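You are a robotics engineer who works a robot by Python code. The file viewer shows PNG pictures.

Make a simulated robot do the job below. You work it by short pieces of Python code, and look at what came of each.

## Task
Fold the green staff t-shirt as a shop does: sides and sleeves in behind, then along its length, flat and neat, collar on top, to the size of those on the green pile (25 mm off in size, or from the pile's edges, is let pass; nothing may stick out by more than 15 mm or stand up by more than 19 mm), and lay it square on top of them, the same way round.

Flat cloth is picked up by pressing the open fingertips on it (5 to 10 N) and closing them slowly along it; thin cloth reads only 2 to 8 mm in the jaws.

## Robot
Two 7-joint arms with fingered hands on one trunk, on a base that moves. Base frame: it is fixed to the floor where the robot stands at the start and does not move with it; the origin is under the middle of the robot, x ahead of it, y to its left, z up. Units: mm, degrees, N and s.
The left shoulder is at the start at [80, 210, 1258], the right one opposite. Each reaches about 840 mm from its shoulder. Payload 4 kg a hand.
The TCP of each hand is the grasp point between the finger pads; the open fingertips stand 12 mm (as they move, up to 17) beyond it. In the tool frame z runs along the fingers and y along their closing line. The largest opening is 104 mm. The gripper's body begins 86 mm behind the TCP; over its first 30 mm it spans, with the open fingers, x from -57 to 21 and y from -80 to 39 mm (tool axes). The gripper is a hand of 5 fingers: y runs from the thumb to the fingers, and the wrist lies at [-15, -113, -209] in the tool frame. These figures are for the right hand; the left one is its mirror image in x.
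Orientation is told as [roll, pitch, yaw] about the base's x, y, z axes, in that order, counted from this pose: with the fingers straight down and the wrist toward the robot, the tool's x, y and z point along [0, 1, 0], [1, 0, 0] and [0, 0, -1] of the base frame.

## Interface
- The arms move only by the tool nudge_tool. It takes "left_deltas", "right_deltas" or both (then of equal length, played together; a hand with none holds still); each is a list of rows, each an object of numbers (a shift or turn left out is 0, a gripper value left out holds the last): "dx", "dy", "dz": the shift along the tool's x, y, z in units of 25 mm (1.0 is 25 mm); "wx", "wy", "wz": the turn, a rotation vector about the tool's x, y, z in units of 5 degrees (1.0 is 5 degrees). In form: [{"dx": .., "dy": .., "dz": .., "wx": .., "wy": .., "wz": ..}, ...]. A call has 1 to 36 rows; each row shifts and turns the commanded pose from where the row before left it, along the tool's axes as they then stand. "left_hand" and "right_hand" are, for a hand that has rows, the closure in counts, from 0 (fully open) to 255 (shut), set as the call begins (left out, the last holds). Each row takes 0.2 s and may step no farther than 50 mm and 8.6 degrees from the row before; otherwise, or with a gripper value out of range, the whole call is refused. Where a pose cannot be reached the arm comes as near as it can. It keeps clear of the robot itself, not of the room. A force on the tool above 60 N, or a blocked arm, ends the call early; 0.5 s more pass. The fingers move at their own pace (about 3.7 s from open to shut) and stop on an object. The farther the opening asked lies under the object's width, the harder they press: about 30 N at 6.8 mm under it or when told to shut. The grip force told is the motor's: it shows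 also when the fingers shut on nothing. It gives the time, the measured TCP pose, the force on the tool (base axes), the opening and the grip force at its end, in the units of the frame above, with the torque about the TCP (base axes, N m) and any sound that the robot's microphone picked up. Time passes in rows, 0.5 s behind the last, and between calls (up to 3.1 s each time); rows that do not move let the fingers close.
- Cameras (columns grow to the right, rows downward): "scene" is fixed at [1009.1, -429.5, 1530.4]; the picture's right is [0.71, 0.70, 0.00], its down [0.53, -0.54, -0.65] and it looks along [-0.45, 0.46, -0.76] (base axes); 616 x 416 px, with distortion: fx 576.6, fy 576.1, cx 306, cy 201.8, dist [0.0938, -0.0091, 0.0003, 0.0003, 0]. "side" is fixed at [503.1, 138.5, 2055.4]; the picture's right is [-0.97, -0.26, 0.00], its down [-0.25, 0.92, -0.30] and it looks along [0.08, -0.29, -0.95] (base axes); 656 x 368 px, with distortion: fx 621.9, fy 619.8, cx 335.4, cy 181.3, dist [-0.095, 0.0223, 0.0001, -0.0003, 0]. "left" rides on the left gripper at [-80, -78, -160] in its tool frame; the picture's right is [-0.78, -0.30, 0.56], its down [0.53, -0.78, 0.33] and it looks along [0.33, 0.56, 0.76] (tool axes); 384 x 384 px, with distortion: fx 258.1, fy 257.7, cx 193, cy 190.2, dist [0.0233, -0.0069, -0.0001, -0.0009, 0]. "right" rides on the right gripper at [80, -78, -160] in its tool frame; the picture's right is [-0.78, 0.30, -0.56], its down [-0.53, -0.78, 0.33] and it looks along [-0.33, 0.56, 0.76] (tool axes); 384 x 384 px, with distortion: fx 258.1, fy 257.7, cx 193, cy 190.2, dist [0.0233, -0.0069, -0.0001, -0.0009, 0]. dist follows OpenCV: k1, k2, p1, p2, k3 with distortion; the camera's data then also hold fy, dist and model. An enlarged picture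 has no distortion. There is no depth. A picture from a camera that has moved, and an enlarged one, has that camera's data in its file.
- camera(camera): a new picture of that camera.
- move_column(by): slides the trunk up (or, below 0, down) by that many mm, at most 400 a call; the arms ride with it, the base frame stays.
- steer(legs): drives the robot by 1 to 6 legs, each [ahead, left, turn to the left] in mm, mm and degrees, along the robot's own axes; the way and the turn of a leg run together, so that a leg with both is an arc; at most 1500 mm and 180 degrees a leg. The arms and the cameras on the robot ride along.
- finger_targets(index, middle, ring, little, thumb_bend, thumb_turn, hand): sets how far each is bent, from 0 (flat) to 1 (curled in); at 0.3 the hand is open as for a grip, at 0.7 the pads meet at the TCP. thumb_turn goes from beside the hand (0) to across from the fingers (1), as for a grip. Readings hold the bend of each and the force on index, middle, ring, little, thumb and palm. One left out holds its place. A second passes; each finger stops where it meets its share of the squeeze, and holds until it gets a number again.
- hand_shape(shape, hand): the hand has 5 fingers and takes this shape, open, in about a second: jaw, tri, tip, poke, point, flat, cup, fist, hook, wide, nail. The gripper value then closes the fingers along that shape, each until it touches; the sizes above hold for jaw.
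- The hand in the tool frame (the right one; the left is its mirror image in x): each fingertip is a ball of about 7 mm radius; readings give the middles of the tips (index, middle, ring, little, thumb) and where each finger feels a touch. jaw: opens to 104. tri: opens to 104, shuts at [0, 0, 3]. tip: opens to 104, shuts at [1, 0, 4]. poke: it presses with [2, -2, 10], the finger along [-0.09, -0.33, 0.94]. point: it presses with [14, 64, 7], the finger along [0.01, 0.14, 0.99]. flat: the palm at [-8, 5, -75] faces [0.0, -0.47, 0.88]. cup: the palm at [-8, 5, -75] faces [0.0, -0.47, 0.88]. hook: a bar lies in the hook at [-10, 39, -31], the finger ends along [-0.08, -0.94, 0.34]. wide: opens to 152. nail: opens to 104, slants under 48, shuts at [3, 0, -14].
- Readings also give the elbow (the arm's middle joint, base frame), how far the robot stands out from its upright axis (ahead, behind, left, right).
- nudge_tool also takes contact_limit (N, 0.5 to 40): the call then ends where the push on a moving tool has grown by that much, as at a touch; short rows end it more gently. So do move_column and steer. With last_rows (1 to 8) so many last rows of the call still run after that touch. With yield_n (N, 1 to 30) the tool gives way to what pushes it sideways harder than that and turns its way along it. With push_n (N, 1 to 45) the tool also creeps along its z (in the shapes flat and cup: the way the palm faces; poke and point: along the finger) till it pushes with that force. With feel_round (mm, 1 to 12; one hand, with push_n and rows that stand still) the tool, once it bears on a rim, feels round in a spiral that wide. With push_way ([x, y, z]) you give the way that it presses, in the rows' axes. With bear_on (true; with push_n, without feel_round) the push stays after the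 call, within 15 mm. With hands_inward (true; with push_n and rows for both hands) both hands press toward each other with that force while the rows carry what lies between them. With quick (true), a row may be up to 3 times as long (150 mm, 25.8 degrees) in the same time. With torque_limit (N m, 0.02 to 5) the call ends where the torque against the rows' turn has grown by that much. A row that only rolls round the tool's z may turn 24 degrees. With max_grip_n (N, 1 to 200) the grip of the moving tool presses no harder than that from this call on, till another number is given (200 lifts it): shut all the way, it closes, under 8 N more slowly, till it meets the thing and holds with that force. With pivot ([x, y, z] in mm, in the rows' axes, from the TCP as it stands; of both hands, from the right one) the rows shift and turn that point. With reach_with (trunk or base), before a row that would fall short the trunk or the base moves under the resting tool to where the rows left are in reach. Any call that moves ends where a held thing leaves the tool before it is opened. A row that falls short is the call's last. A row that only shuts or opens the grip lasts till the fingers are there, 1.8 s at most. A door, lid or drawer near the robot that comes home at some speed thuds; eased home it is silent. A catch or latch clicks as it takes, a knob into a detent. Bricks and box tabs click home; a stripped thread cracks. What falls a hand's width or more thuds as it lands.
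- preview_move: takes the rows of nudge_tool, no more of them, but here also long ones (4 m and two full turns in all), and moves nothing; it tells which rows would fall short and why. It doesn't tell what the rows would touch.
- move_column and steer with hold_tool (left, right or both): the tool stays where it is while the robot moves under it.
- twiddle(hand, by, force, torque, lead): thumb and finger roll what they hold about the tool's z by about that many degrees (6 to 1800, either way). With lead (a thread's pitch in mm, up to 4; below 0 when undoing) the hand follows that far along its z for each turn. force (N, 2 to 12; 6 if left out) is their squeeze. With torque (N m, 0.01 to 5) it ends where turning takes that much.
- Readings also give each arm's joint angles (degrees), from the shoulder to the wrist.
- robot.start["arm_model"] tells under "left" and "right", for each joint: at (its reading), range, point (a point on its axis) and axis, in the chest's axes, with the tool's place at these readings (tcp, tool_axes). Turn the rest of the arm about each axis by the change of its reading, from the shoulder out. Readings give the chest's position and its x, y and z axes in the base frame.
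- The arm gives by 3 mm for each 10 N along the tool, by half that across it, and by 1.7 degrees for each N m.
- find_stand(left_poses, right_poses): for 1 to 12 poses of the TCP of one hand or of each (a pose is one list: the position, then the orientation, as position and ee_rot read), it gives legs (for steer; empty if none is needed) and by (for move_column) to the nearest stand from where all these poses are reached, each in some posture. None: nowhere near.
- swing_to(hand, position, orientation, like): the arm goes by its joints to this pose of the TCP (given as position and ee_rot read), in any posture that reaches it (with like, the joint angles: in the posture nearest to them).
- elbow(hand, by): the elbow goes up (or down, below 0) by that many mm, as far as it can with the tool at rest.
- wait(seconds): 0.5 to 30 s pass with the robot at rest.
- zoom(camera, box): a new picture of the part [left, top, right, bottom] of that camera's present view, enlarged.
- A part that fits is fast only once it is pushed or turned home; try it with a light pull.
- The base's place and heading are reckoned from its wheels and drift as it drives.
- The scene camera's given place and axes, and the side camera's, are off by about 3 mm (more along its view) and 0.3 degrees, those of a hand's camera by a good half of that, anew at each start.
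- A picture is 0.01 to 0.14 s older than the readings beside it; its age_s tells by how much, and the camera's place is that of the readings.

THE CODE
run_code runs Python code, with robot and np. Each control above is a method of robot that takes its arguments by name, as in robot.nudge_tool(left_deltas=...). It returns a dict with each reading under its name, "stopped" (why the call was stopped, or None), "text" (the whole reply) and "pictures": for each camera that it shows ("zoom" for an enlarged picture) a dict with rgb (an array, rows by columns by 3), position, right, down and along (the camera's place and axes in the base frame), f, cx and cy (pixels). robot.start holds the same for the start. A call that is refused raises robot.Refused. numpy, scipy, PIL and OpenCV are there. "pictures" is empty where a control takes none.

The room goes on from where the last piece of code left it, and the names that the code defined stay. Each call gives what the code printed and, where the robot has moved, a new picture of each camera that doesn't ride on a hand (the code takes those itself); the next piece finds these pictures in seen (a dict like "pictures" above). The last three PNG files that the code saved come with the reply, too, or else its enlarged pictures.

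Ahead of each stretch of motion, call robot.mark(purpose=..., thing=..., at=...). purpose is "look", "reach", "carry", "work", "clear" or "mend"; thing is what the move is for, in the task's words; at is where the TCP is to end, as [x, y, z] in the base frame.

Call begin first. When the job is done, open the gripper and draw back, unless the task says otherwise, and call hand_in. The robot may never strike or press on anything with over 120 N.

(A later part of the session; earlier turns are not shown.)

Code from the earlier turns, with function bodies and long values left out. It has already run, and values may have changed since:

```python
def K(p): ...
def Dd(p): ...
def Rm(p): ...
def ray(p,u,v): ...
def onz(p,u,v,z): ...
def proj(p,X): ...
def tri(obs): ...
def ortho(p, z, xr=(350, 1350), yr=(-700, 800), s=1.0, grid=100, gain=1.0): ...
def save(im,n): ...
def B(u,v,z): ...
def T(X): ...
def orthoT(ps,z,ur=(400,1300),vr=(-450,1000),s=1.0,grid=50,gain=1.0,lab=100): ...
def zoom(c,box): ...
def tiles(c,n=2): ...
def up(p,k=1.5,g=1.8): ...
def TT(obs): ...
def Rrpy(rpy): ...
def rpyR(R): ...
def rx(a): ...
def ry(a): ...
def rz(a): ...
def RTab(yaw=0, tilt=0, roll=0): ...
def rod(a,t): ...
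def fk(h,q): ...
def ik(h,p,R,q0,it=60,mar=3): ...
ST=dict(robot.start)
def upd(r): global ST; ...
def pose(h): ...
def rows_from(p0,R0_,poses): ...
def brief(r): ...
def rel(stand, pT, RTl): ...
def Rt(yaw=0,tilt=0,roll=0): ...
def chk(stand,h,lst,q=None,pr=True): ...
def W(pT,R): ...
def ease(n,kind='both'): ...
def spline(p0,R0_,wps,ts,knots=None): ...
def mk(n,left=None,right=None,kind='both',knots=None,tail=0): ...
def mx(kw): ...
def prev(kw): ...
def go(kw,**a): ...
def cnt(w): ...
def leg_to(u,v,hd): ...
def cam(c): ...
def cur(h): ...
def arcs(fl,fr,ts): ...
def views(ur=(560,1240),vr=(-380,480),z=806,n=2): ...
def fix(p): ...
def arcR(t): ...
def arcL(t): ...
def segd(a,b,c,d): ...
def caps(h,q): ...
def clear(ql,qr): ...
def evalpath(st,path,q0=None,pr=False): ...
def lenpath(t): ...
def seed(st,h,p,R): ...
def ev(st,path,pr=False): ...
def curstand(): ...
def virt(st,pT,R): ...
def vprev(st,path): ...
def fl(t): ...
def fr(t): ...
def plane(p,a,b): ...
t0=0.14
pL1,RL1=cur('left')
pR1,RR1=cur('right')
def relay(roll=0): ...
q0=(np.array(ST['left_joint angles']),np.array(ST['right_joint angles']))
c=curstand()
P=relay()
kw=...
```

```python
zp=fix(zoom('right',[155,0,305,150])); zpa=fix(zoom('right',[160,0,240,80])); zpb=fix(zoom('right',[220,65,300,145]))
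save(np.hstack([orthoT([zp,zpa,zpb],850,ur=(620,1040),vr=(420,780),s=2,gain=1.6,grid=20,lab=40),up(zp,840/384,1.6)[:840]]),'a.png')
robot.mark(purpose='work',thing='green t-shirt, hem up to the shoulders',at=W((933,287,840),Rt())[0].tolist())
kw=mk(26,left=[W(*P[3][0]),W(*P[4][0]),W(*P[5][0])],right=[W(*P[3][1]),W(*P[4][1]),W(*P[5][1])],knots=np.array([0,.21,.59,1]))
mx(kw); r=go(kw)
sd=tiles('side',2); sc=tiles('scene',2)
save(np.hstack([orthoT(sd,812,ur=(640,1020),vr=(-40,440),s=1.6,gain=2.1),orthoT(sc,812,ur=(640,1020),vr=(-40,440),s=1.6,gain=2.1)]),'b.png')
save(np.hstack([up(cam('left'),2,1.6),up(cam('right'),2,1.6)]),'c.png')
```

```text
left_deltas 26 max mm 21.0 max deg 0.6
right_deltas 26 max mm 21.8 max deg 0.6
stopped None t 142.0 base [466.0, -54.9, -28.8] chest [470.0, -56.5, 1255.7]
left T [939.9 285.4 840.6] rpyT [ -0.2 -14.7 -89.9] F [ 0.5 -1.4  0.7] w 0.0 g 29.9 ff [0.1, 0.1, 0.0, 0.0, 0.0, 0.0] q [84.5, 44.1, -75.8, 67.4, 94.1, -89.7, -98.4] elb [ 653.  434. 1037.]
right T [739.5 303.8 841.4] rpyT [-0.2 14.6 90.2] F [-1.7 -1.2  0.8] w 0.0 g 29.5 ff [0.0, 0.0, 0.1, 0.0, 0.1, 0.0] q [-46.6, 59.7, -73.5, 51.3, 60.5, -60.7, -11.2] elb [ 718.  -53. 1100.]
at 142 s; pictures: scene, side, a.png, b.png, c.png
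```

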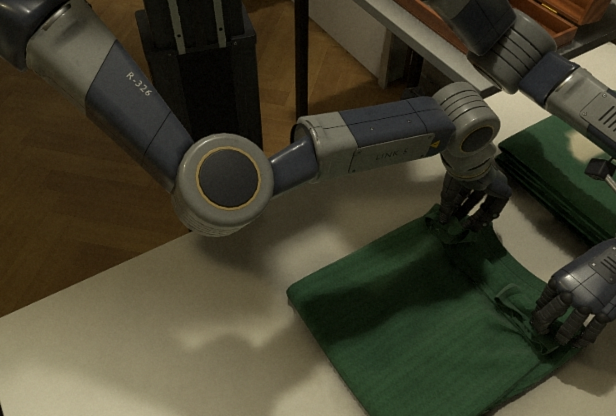

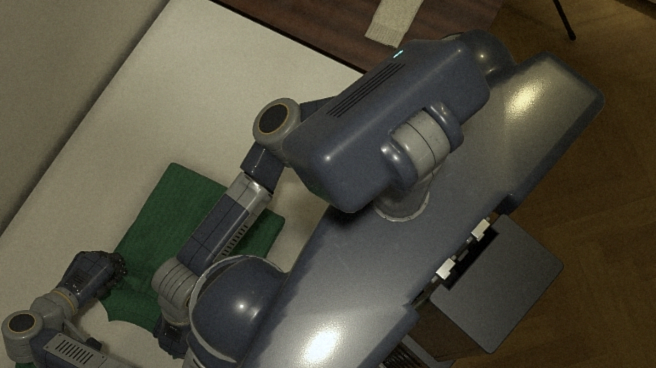

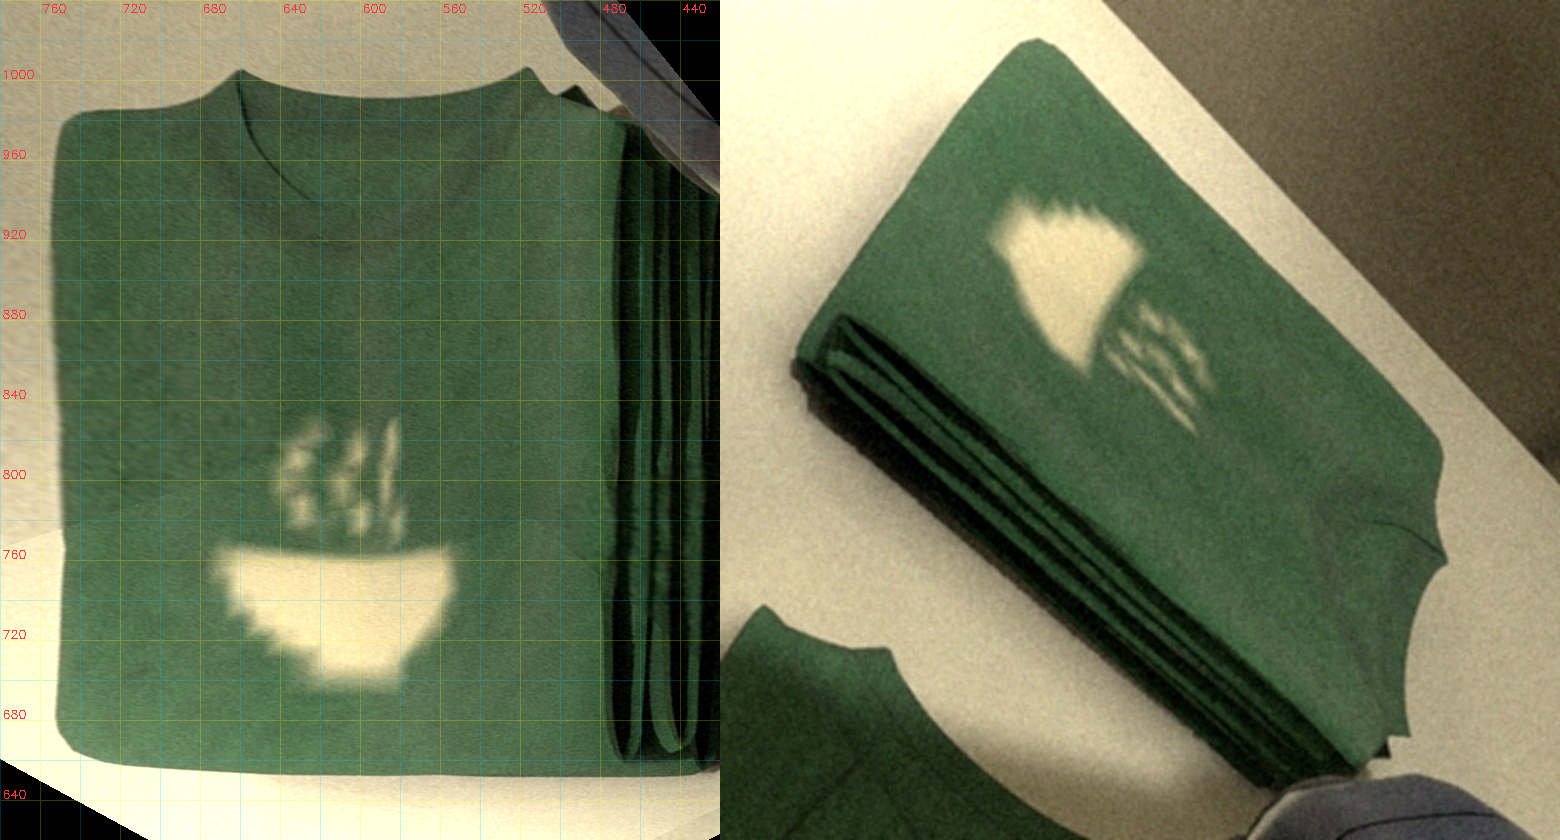

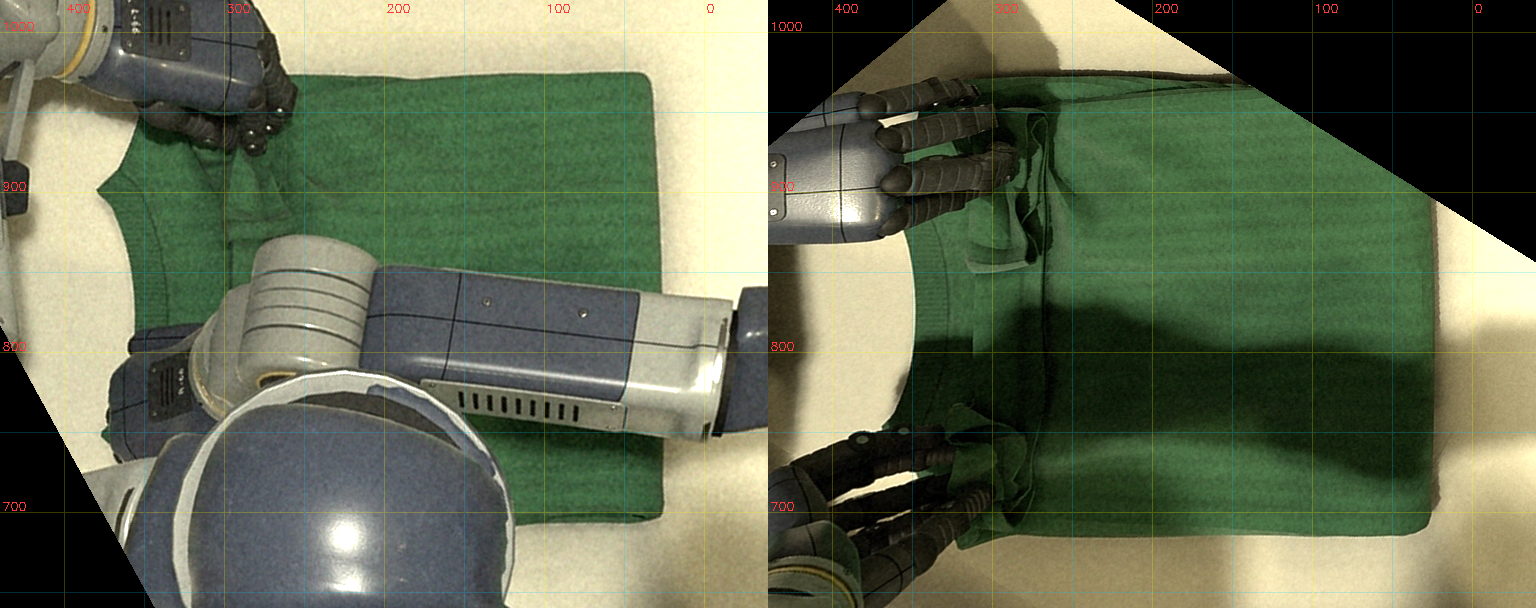

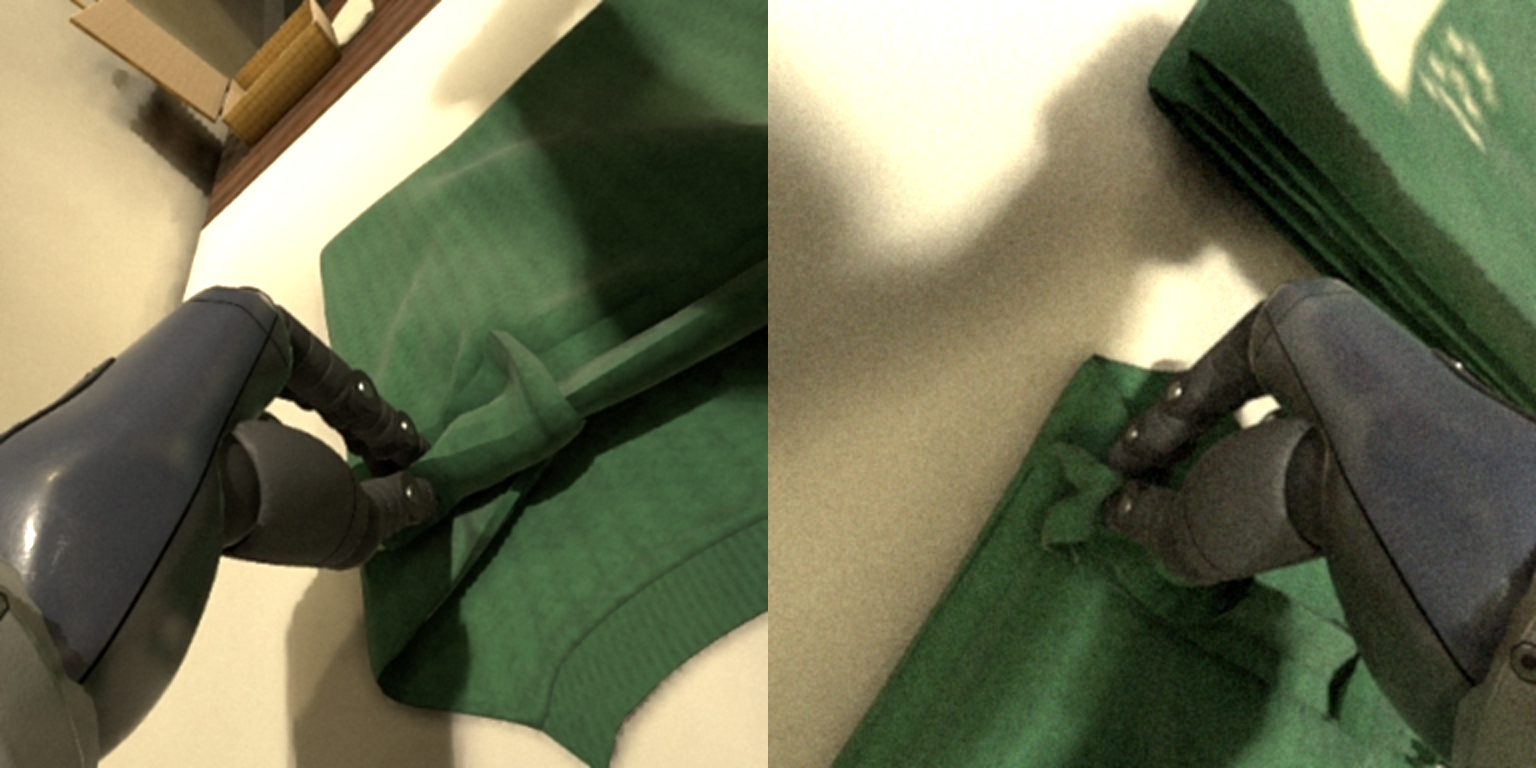

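```python
robot.mark(purpose='clear',thing='green t-shirt, hem',at=W((930,392,885),Rt())[0].tolist())
kn=np.array([0,9,19,23])/23
kw=mk(23,left=[W((932,309,837),Rt(-90,-3)),W((932,388,835),Rt(-90,-5)),W((930,392,885),Rt(-90,-3))],
      right=[W((732,327,837.5),Rt(90,4)),W((732,394,835.5),Rt(90,6)),W((732,394,885),Rt(90,4))],kind='lin',knots=kn)
rp=prev(kw)
r=go(kw,left_hand=cnt(46),right_hand=cnt(46))
sd=tiles('side',2); sc=tiles('scene',2)
save(np.hstack([orthoT(sd,815,ur=(640,1020),vr=(-40,440),s=1.6,gain=2.1),orthoT(sc,815,ur=(640,1020),vr=(-40,440),s=1.6,gain=2.1)]),'b.png')
save(np.hstack([up(cam('left'),2,1.6),up(cam('right'),2,1.6)]),'c.png')
save(up(zoom('scene',[390,180,616,400]),2,3),'a.png')
```

```text
left_deltas 23 max mm 16.9 max deg 2.0
right_deltas 23 max mm 16.7 max deg 2.1
every row is in reach
left fingertips at the last pose, as now bent (base frame): [[995.0, 154.0, 879.0], [1008.0, 152.0, 879.0], [1031.0, 152.0, 883.0], [1044.0, 146.0, 896.0], [1005.0, 168.0, 881.0]]
right fingertips at the last pose, as now bent (base frame): [[806.0, 211.0, 881.0], [818.0, 210.0, 881.0], [839.0, 200.0, 884.0], [853.0, 198.0, 897.0], [809.0, 195.0, 880.0]]
stopped None t 147.3 base [466.0, -54.9, -28.8] chest [470.0, -56.1, 1255.9]
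left T [937.7 390.5 884.3] rpyT [  0.2   3.  -89.9] F [ 1.1  0.7 -1.2] w 46.2 g 0.1 ff [0.0, 0.0, 0.0, 0.0, 0.0, 0.1] q [88.9, 55.9, -76.3, 72.6, 87.4, -93.8, -94.3] elb [ 649.  477. 1084.]
right T [741.1 392.5 885.1] rpyT [ 0.2 -4.1 89.9] F [-2.7  0.6  0.1] w 46.2 g 0.0 ff [0.0, 0.0, 0.1, 0.0, 0.0, 0.0] q [-50.7, 61.0, -68.4, 46.9, 65.5, -44.4, -16.3] elb [ 711.  -35. 1104.]
at 147 s; pictures: scene, side, b.png, c.png, a.png
```

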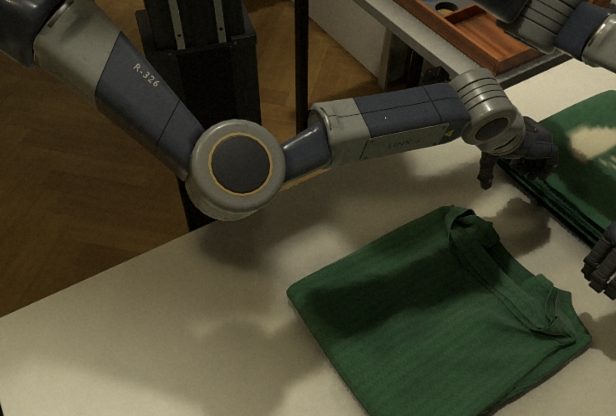

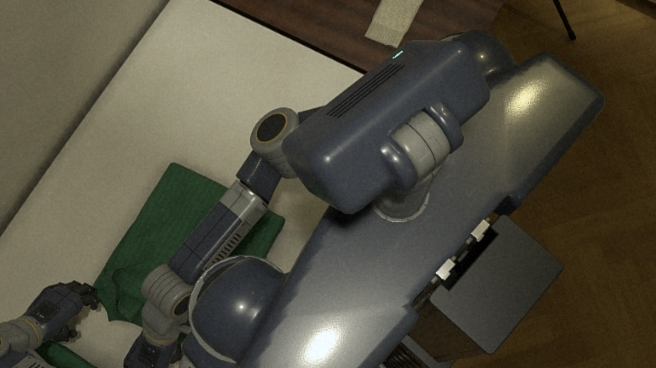

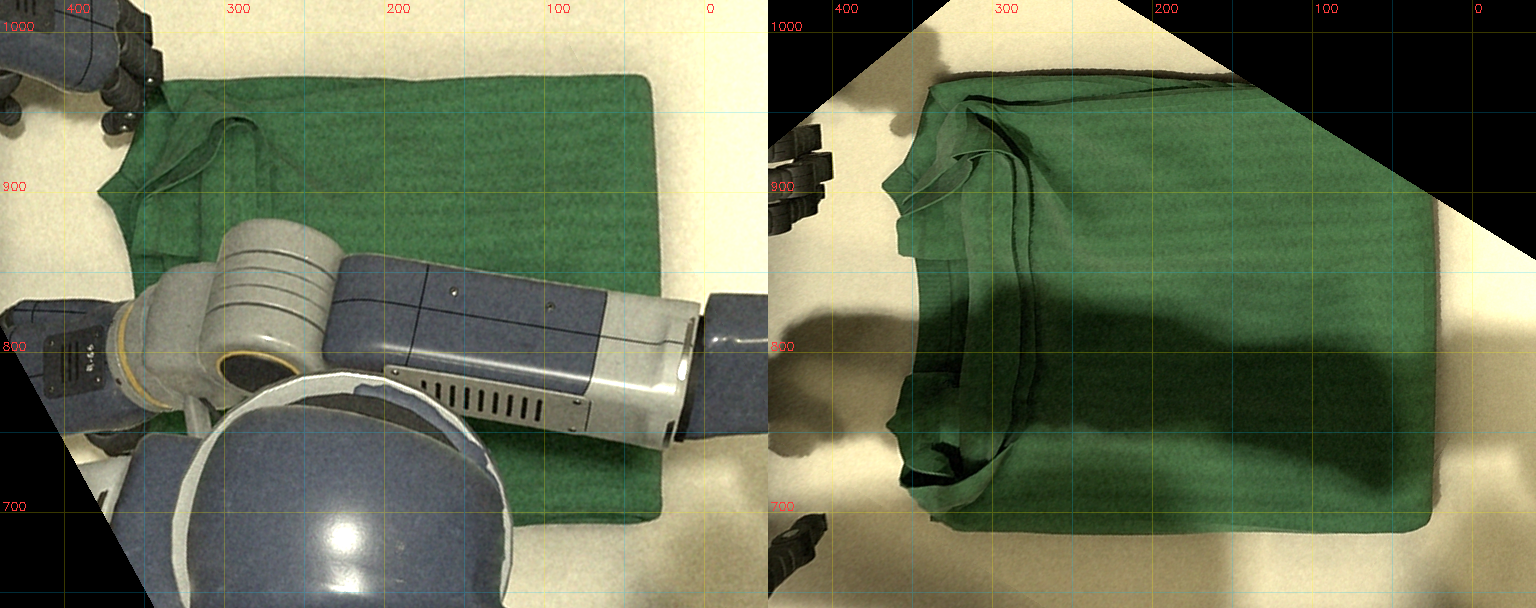

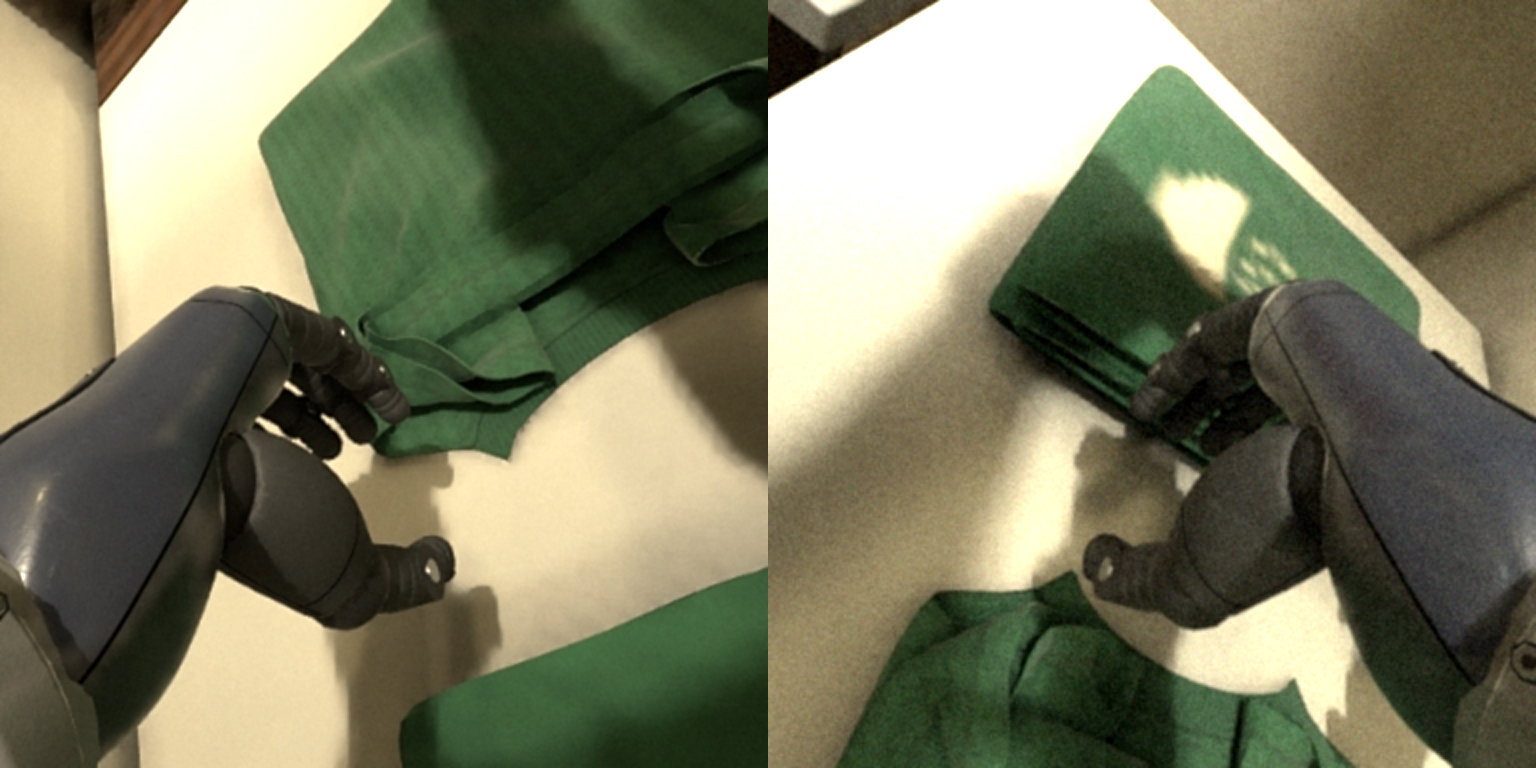

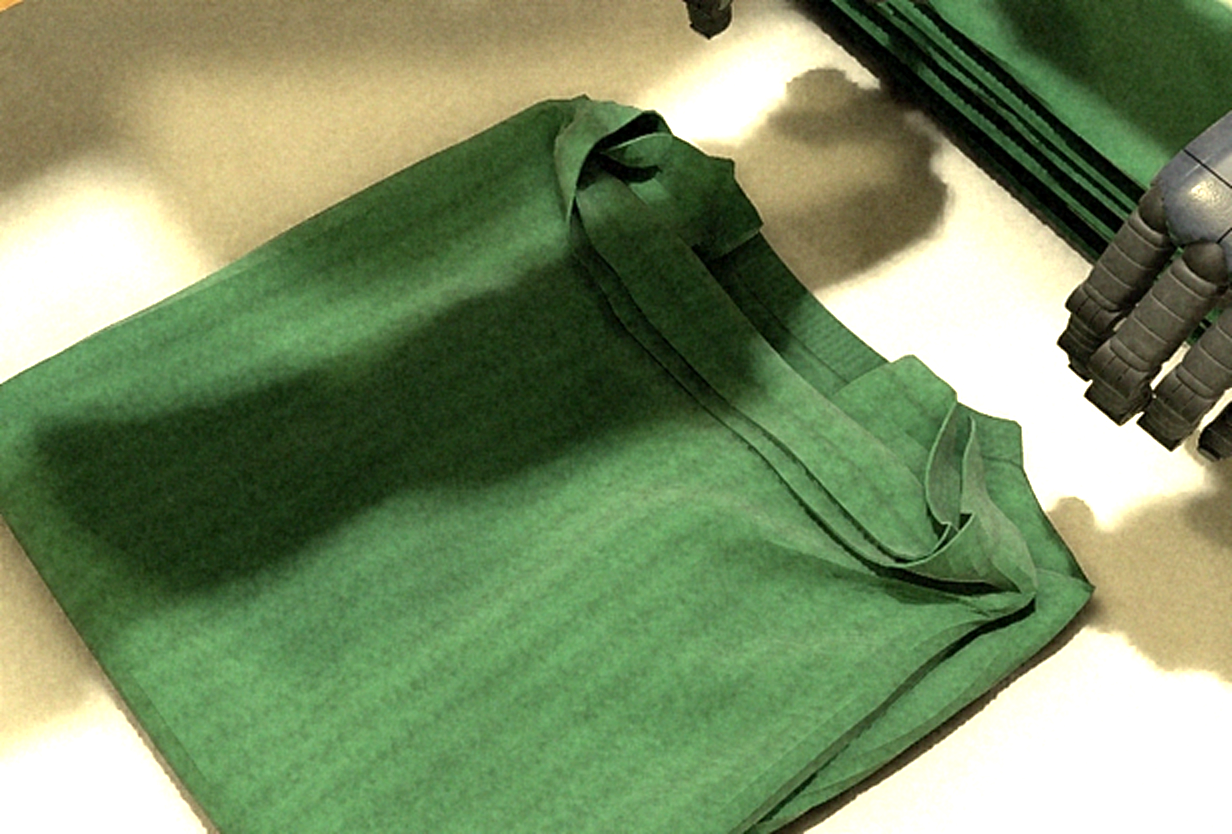

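```python
za1=zoom('scene',[480,260,600,360]); zb1=fix(zoom('left',[165,110,295,240])); zc1=zoom('side',[85,255,165,330])
save(up(za1,2,3),'a.png'); save(up(zb1,2.5,2.0),'b.png')
zd1=zoom('scene',[420,190,540,290]); save(up(zd1,2,3.5),'c.png')
```

```text
at 147 s; pictures: a.png, b.png, c.png
```

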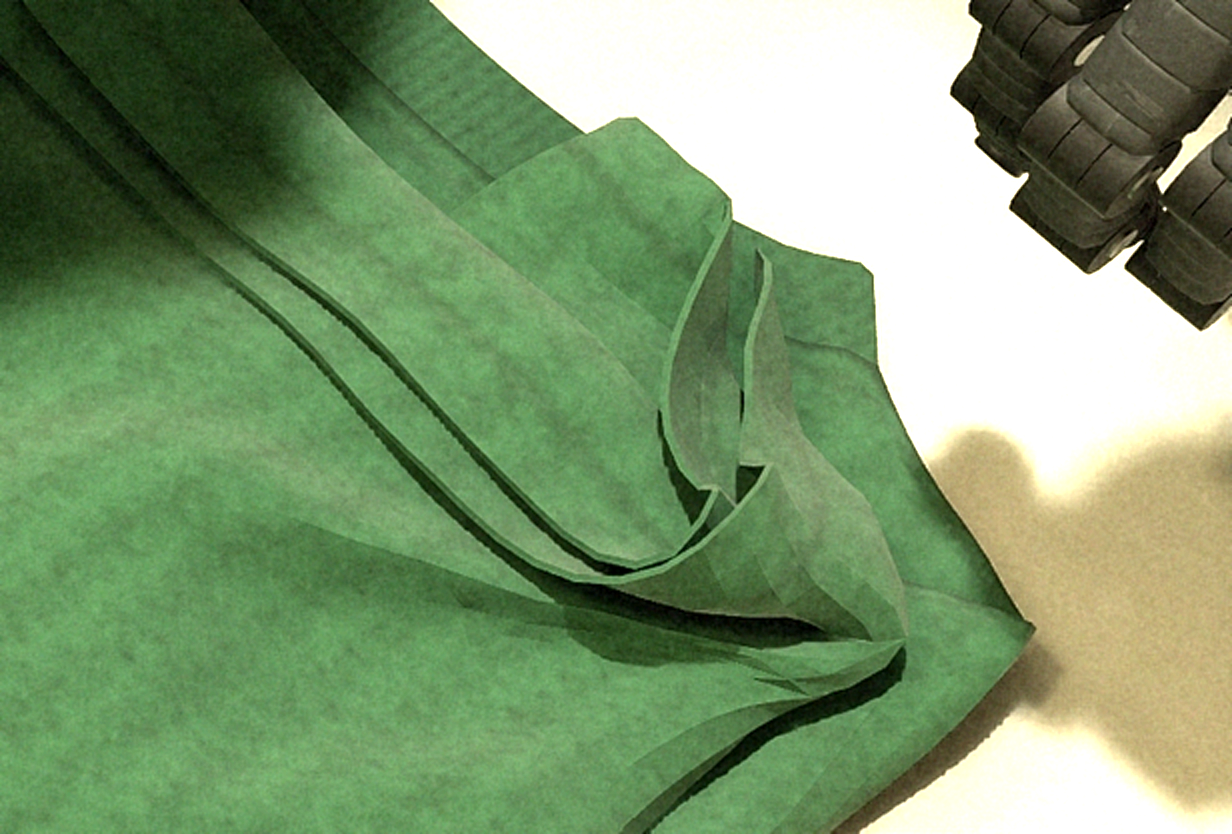

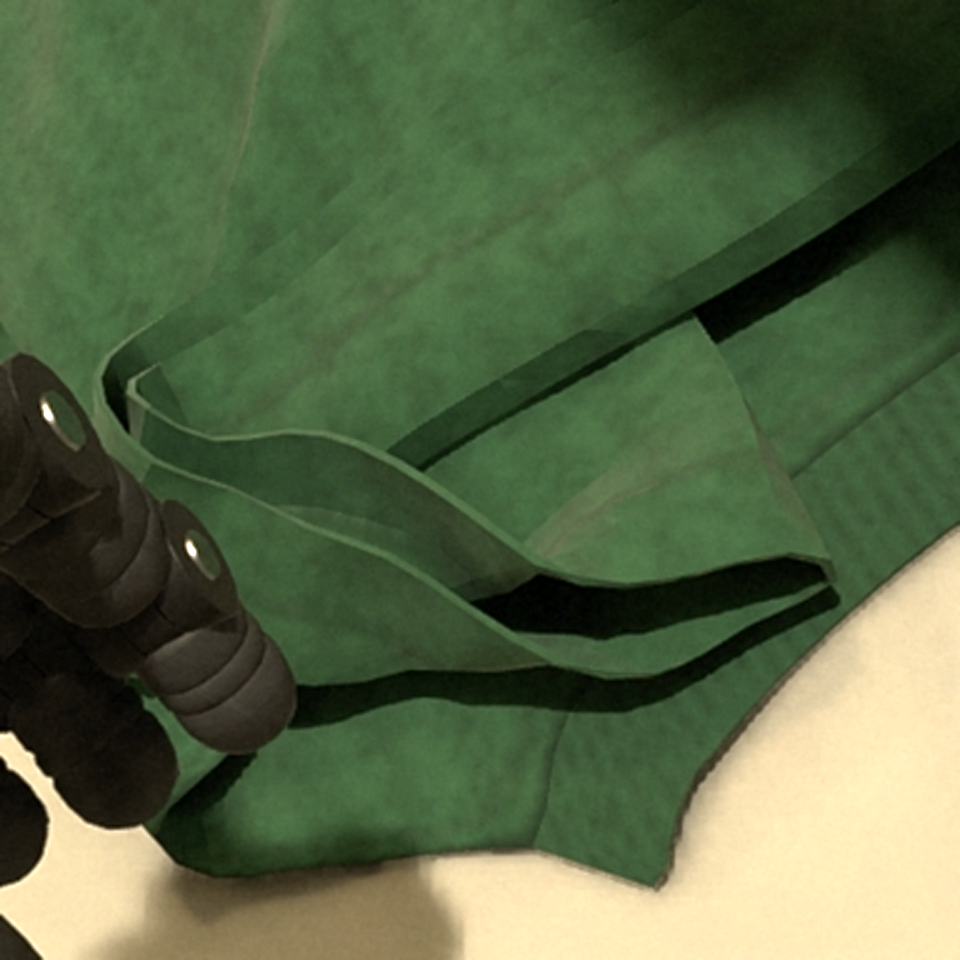

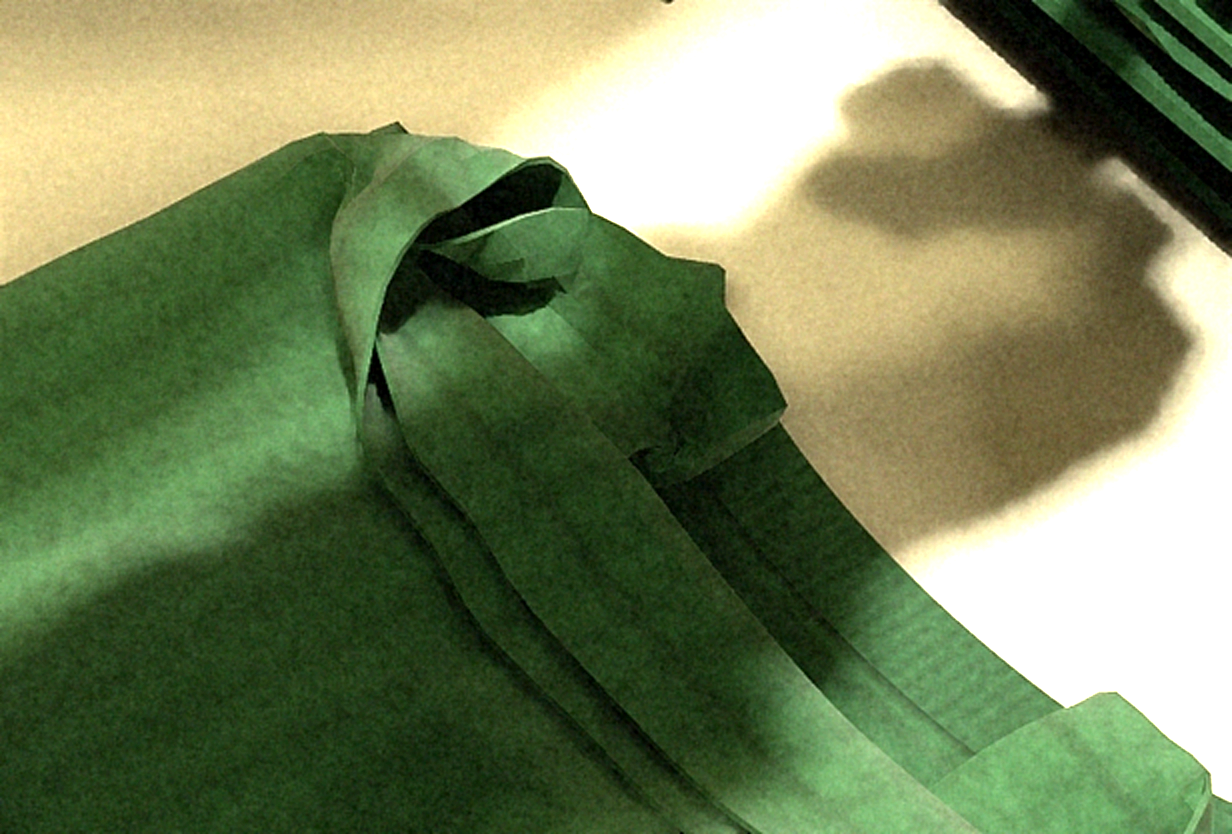

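```python
print('inner ply corner',TT([(za1,716/2,489/2),(zb1,133/2.5,388/2.5)]))
print('outer ply corner',TT([(za1,769/2,465/2),(zb1,148/2.5,462/2.5)]))
print('flap corner',TT([(za1,630/2,120/2),(zb1,828/2.5,562/2.5)]))
print('collar tip',TT([(za1,868/2,268/2),(zb1,660/2.5,887/2.5)]))
# cuff's free edges and roll by plane intersection
for nm,(a,b),pts in [('top ply edge',((237/2,233/2),(500/2,480/2)),[(330,250),(500,130)]),('roll',((355/2,137/2),(600/2,340/2)),[(590,330),(760,250)])]:
    o1,n1=plane(za1,a,b)
    for px in pts:
        o,d=ray(zb1,px[0]/2.5,px[1]/2.5); t=((o1-o)@n1)/(d@n1); print(nm,np.round(T(o+t*d)))
save(np.hstack([orthoT([zoom('scene',[410,180,616,380])],826,ur=(670,990),vr=(220,400),s=3,gain=3,grid=20,lab=20),orthoT([fix(cam('left'))],826,ur=(670,990),vr=(220,400),s=3,gain=2,grid=20,lab=20)]),'a.png')
```

```text
inner ply corner (array([930.8, 294. , 847.2]), [2.8, 2.8])
outer ply corner (array([932.6, 305.4, 846.3]), [3.5, 3.5])
flap corner (array([864.6, 358.4, 814.6]), [3.0, 3.0])
collar tip (array([905.3, 380.2, 803.2]), [3.9, 3.9])
top ply edge [904. 279. 826.]
top ply edge [874. 278. 824.]
roll [878. 314. 821.]
roll [853. 315. 815.]
at 147 s; pictures: a.png
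```

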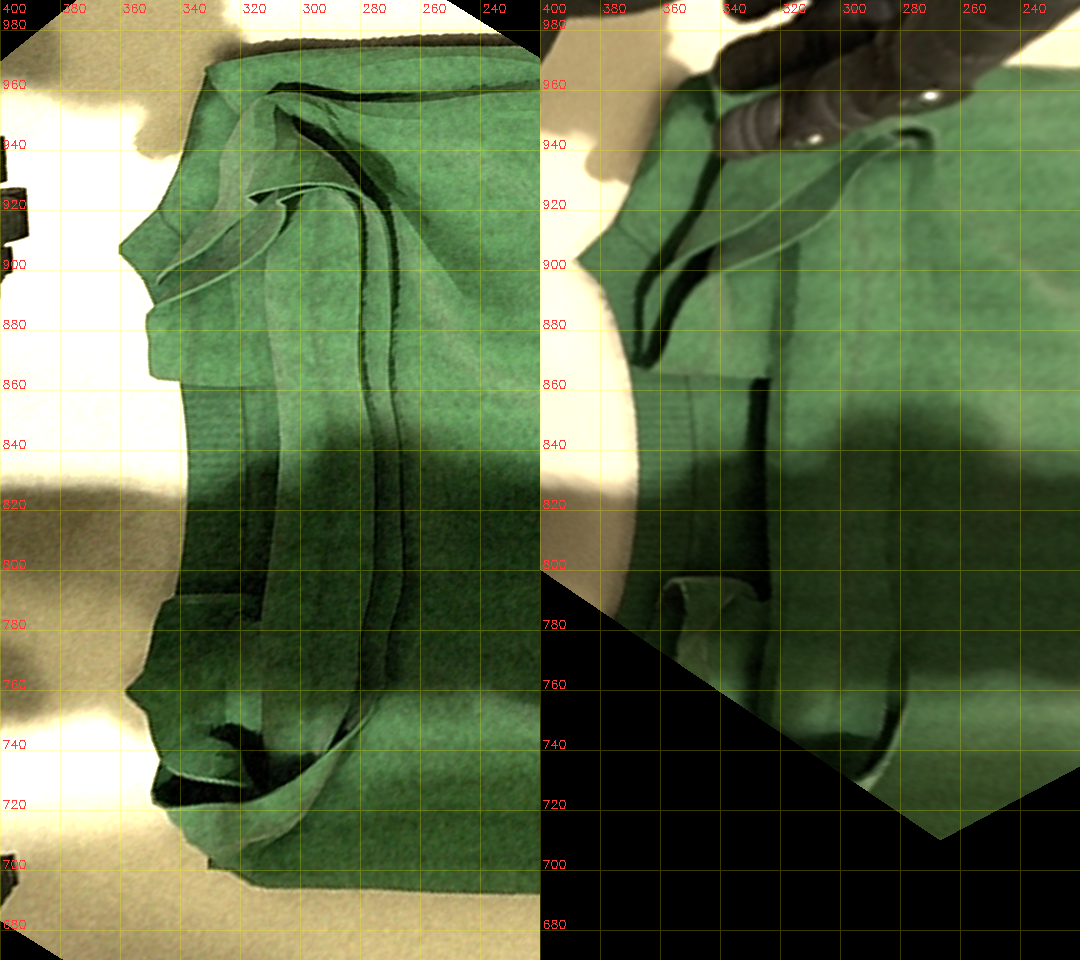

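```python
robot.mark(purpose='mend',thing='green t-shirt, turned-back hem',at=W((824,286,850),Rt())[0].tolist())
kw=mk(24,left=[W((925,375,890),Rt(-90,-4)),W((850,305,880),Rt(-90,-7)),W((824,286,848),Rt(-90,-8))],
      right=[W((760,200,935),Rt(45,2)),W((815,45,945),Rt(-10,0)),W((835,-10,945),Rt(-35,0))],knots=np.array([0,.38,.78,1]))
rp=prev(kw)
if 'every row is in reach' in rp['text']:
    r=go(kw)
    kn=np.array([0,3,7,16,20])/20
    kw=mk(20,left=[W((824,289,835),Rt(-90,-8)),W((824,320,832),Rt(-90,-8)),W((824,396,829),Rt(-90,-8)),W((826,398,880),Rt(-90,-6))],kind='lin',knots=kn)
    rp=prev(kw)
    if 'every row is in reach' in rp['text']: r=go(kw)
    save(up(zoom('scene',[390,180,616,400]),2,3),'a.png')
    save(up(cam('left'),2,1.8),'b.png')
```

```text
left_deltas 24 max mm 18.2 max deg 0.4
right_deltas 24 max mm 25.8 max deg 7.8
every row is in reach
left fingertips at the last pose, as now bent (base frame): [[863.0, 53.0, 840.0], [880.0, 49.0, 840.0], [896.0, 44.0, 843.0], [910.0, 38.0, 856.0], [883.0, 110.0, 849.0]]
right fingertips at the last pose, as now bent (base frame): [[839.0, -228.0, 942.0], [826.0, -240.0, 942.0], [814.0, -252.0, 946.0], [804.0, -263.0, 958.0], [794.0, -187.0, 943.0]]
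stopped None t 152.7 base [466.0, -54.9, -28.8] chest [469.2, -57.1, 1255.4]
left T [832.4 284.3 848.4] rpyT [  0.1   7.7 -89.9] F [0.1 0.8 1. ] w 46.2 g 0.1 ff [0.0, 0.0, 0.0, 0.1, 0.0, 0.0] q [106.9, 57.8, -109.6, 104.9, 82.0, -72.5, -74.9] elb [ 572.  492. 1101.]
right T [841.7 -12.2 946.1] rpyT [ -0.1  -0.4 -35.1] F [-1.8  1.1  0.5] w 46.2 g 0.1 ff [0.0, 0.0, 0.1, 0.0, 0.0, 0.0] q [-26.6, 24.9, -36.1, 103.4, -25.0, -115.2, 68.3] elb [ 601. -159.  977.]
left_deltas 20 max mm 17.4 max deg 0.5
every row is in reach
left fingertips at the last pose, as now bent (base frame): [[891.0, 161.0, 873.0], [907.0, 157.0, 873.0], [924.0, 152.0, 876.0], [938.0, 146.0, 889.0], [911.0, 219.0, 880.0]]
stopped None t 157.3 base [466.0, -54.9, -28.8] chest [469.2, -56.8, 1255.7]
left T [834.1 395.7 880. ] rpyT [  0.1   6.1 -89.9] F [ 0.5  0.  -0.7] w 46.2 g 0.1 ff [0.1, 0.0, 0.1, 0.1, 0.0, 0.0] q [106.9, 80.5, -113.8, 93.0, 111.9, -67.5, -97.6] elb [ 572.  531. 1214.]
right T [841.7 -11.9 946.3] rpyT [ -0.1  -0.3 -35. ] F [-2.   0.9  1.3] w 46.2 g 0.0 ff [0.1, 0.1, 0.0, 0.0, 0.1, 0.1] q [-26.5, 24.9, -36.2, 103.4, -24.9, -115.2, 68.2] elb [ 601. -160.  977.]
at 157 s; pictures: scene, side, a.png, b.png
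```

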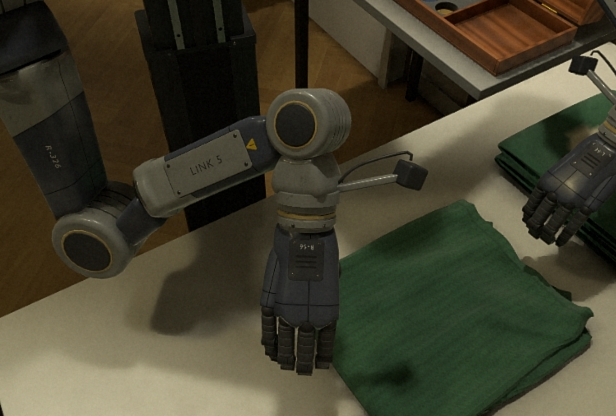

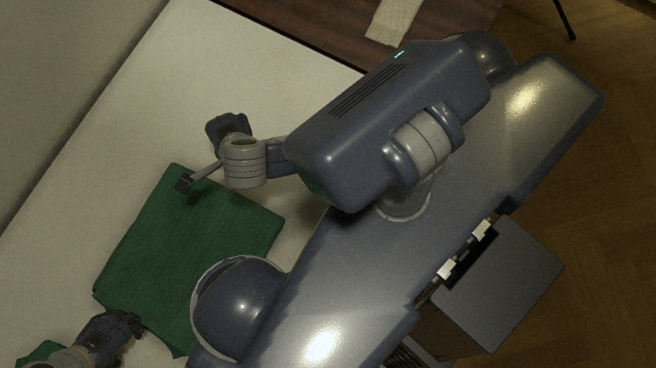

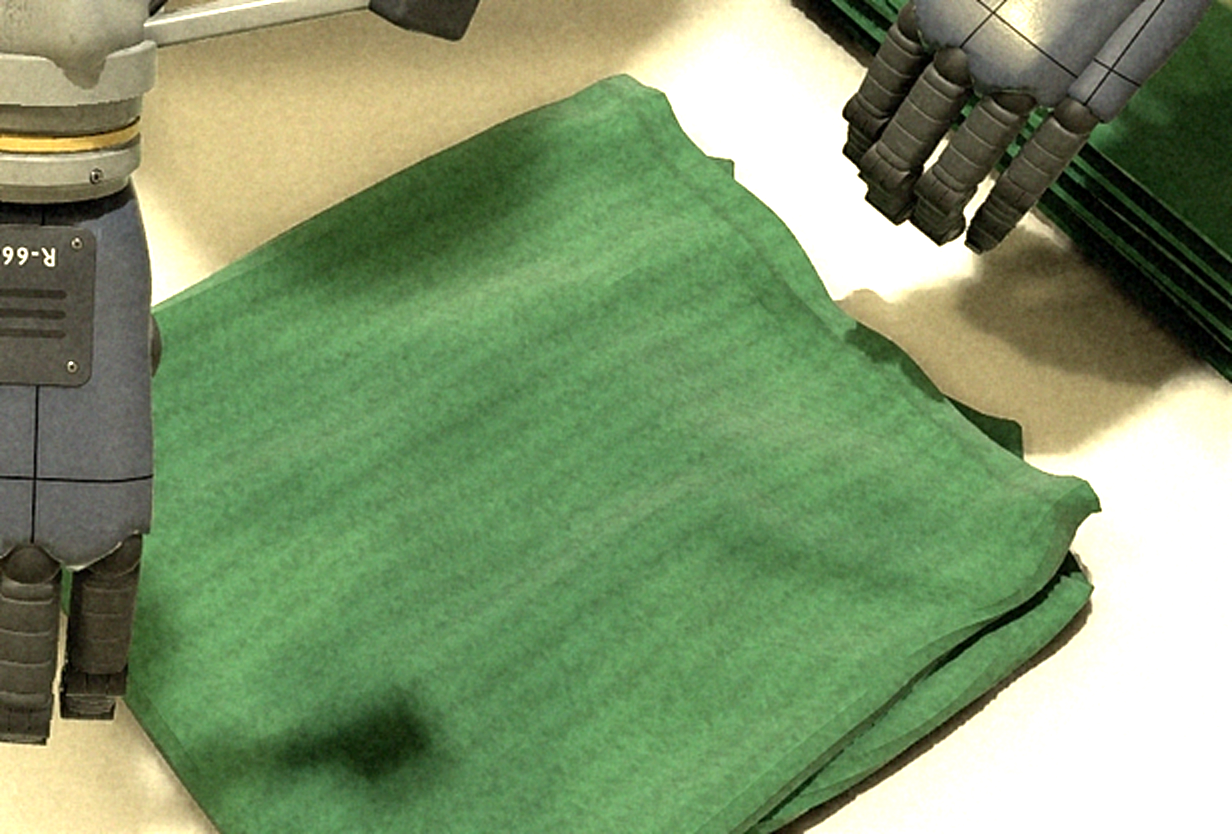

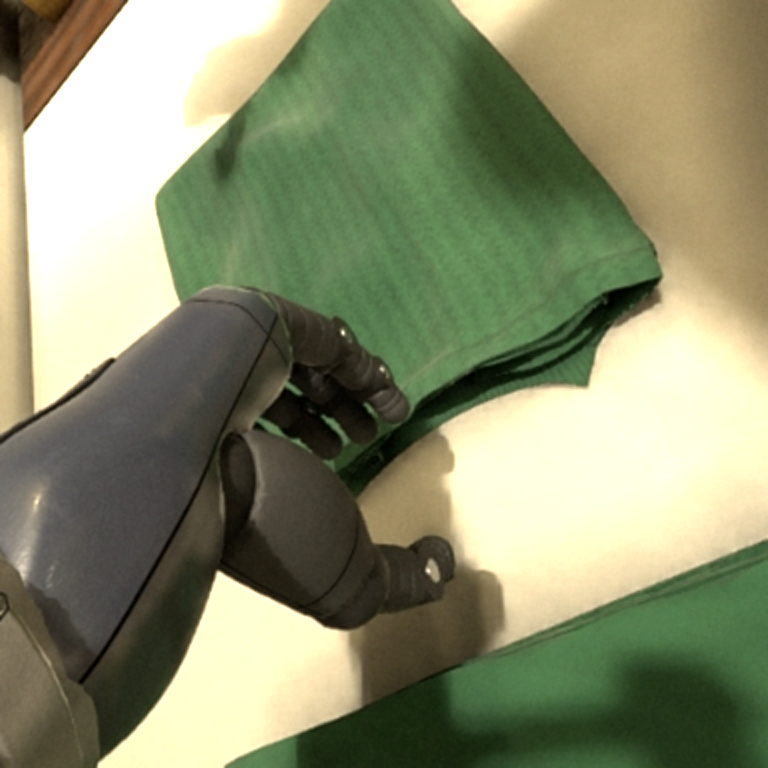

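```python
sd=tiles('side',3); sc=tiles('scene',3)
save(np.hstack([orthoT(sd,815,ur=(640,1020),vr=(-40,440),s=1.6,gain=2.1),orthoT(sc,815,ur=(640,1020),vr=(-40,440),s=1.6,gain=2.1)]),'b.png')
save(up(zoom('scene',[510,270,616,380]),1.6,3),'a.png')
def pickpath(tl=30,ve=70):
    return [(((945,40,850),Rt(-90,-10)),((725,36,850),Rt(-90,-10))),
            (((945,55,815),Rt(-90,-25)),((725,50,815),Rt(-90,-25))),
            (((945,60,920),Rt(-90,-5)),((725,55,920),Rt(-90,-5))),
            (((945,ve,1060),Rt(-90,tl/2)),((725,ve-5,1060),Rt(-90,tl/2))),
            (((945,ve,1215),Rt(-90,tl)),((725,ve-5,1215),Rt(-90,tl)))]
res=[]
for u in (340,380,420):
  for v in (230,300):
    for hd in (-35,-47,-60):
      for z in (1260,1330):
        w,_=ev((u,v,hd,z),pickpath()); res.append(((u,v,hd,z),w))
res.sort(key=lambda x:x[1]['e']*10-min(x[1]['m'],25)-min(x[1]['c'],60)/4)
for x in res[:12]: print(x)
```

```text
((380, 300, -35, 1260), {'e': 0, 'm': 13, 'c': 20, 'z': 988})
((340, 300, -47, 1260), {'e': 0, 'm': 12, 'c': 13, 'z': 1026})
((380, 300, -47, 1330), {'e': 0, 'm': 11, 'c': 14, 'z': 1060})
((380, 300, -47, 1260), {'e': 0, 'm': 11, 'c': 12, 'z': 1002})
((340, 300, -47, 1330), {'e': 0, 'm': 9, 'c': 13, 'z': 1081})
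((340, 300, -35, 1260), {'e': 0, 'm': 7, 'c': 20, 'z': 1011})
((420, 300, -35, 1260), {'e': 0, 'm': 7, 'c': 20, 'z': 969})
((420, 300, -35, 1330), {'e': 0, 'm': 7, 'c': 20, 'z': 1034})
((420, 300, -47, 1260), {'e': 0, 'm': 9, 'c': 11, 'z': 982})
((380, 300, -35, 1330), {'e': 0, 'm': 6, 'c': 20, 'z': 1045})
((420, 300, -47, 1330), {'e': 0, 'm': 7, 'c': 15, 'z': 1044})
((340, 230, -35, 1330), {'e': 0, 'm': 8, 'c': 4, 'z': 1066})
at 157 s; pictures: b.png, a.png
```

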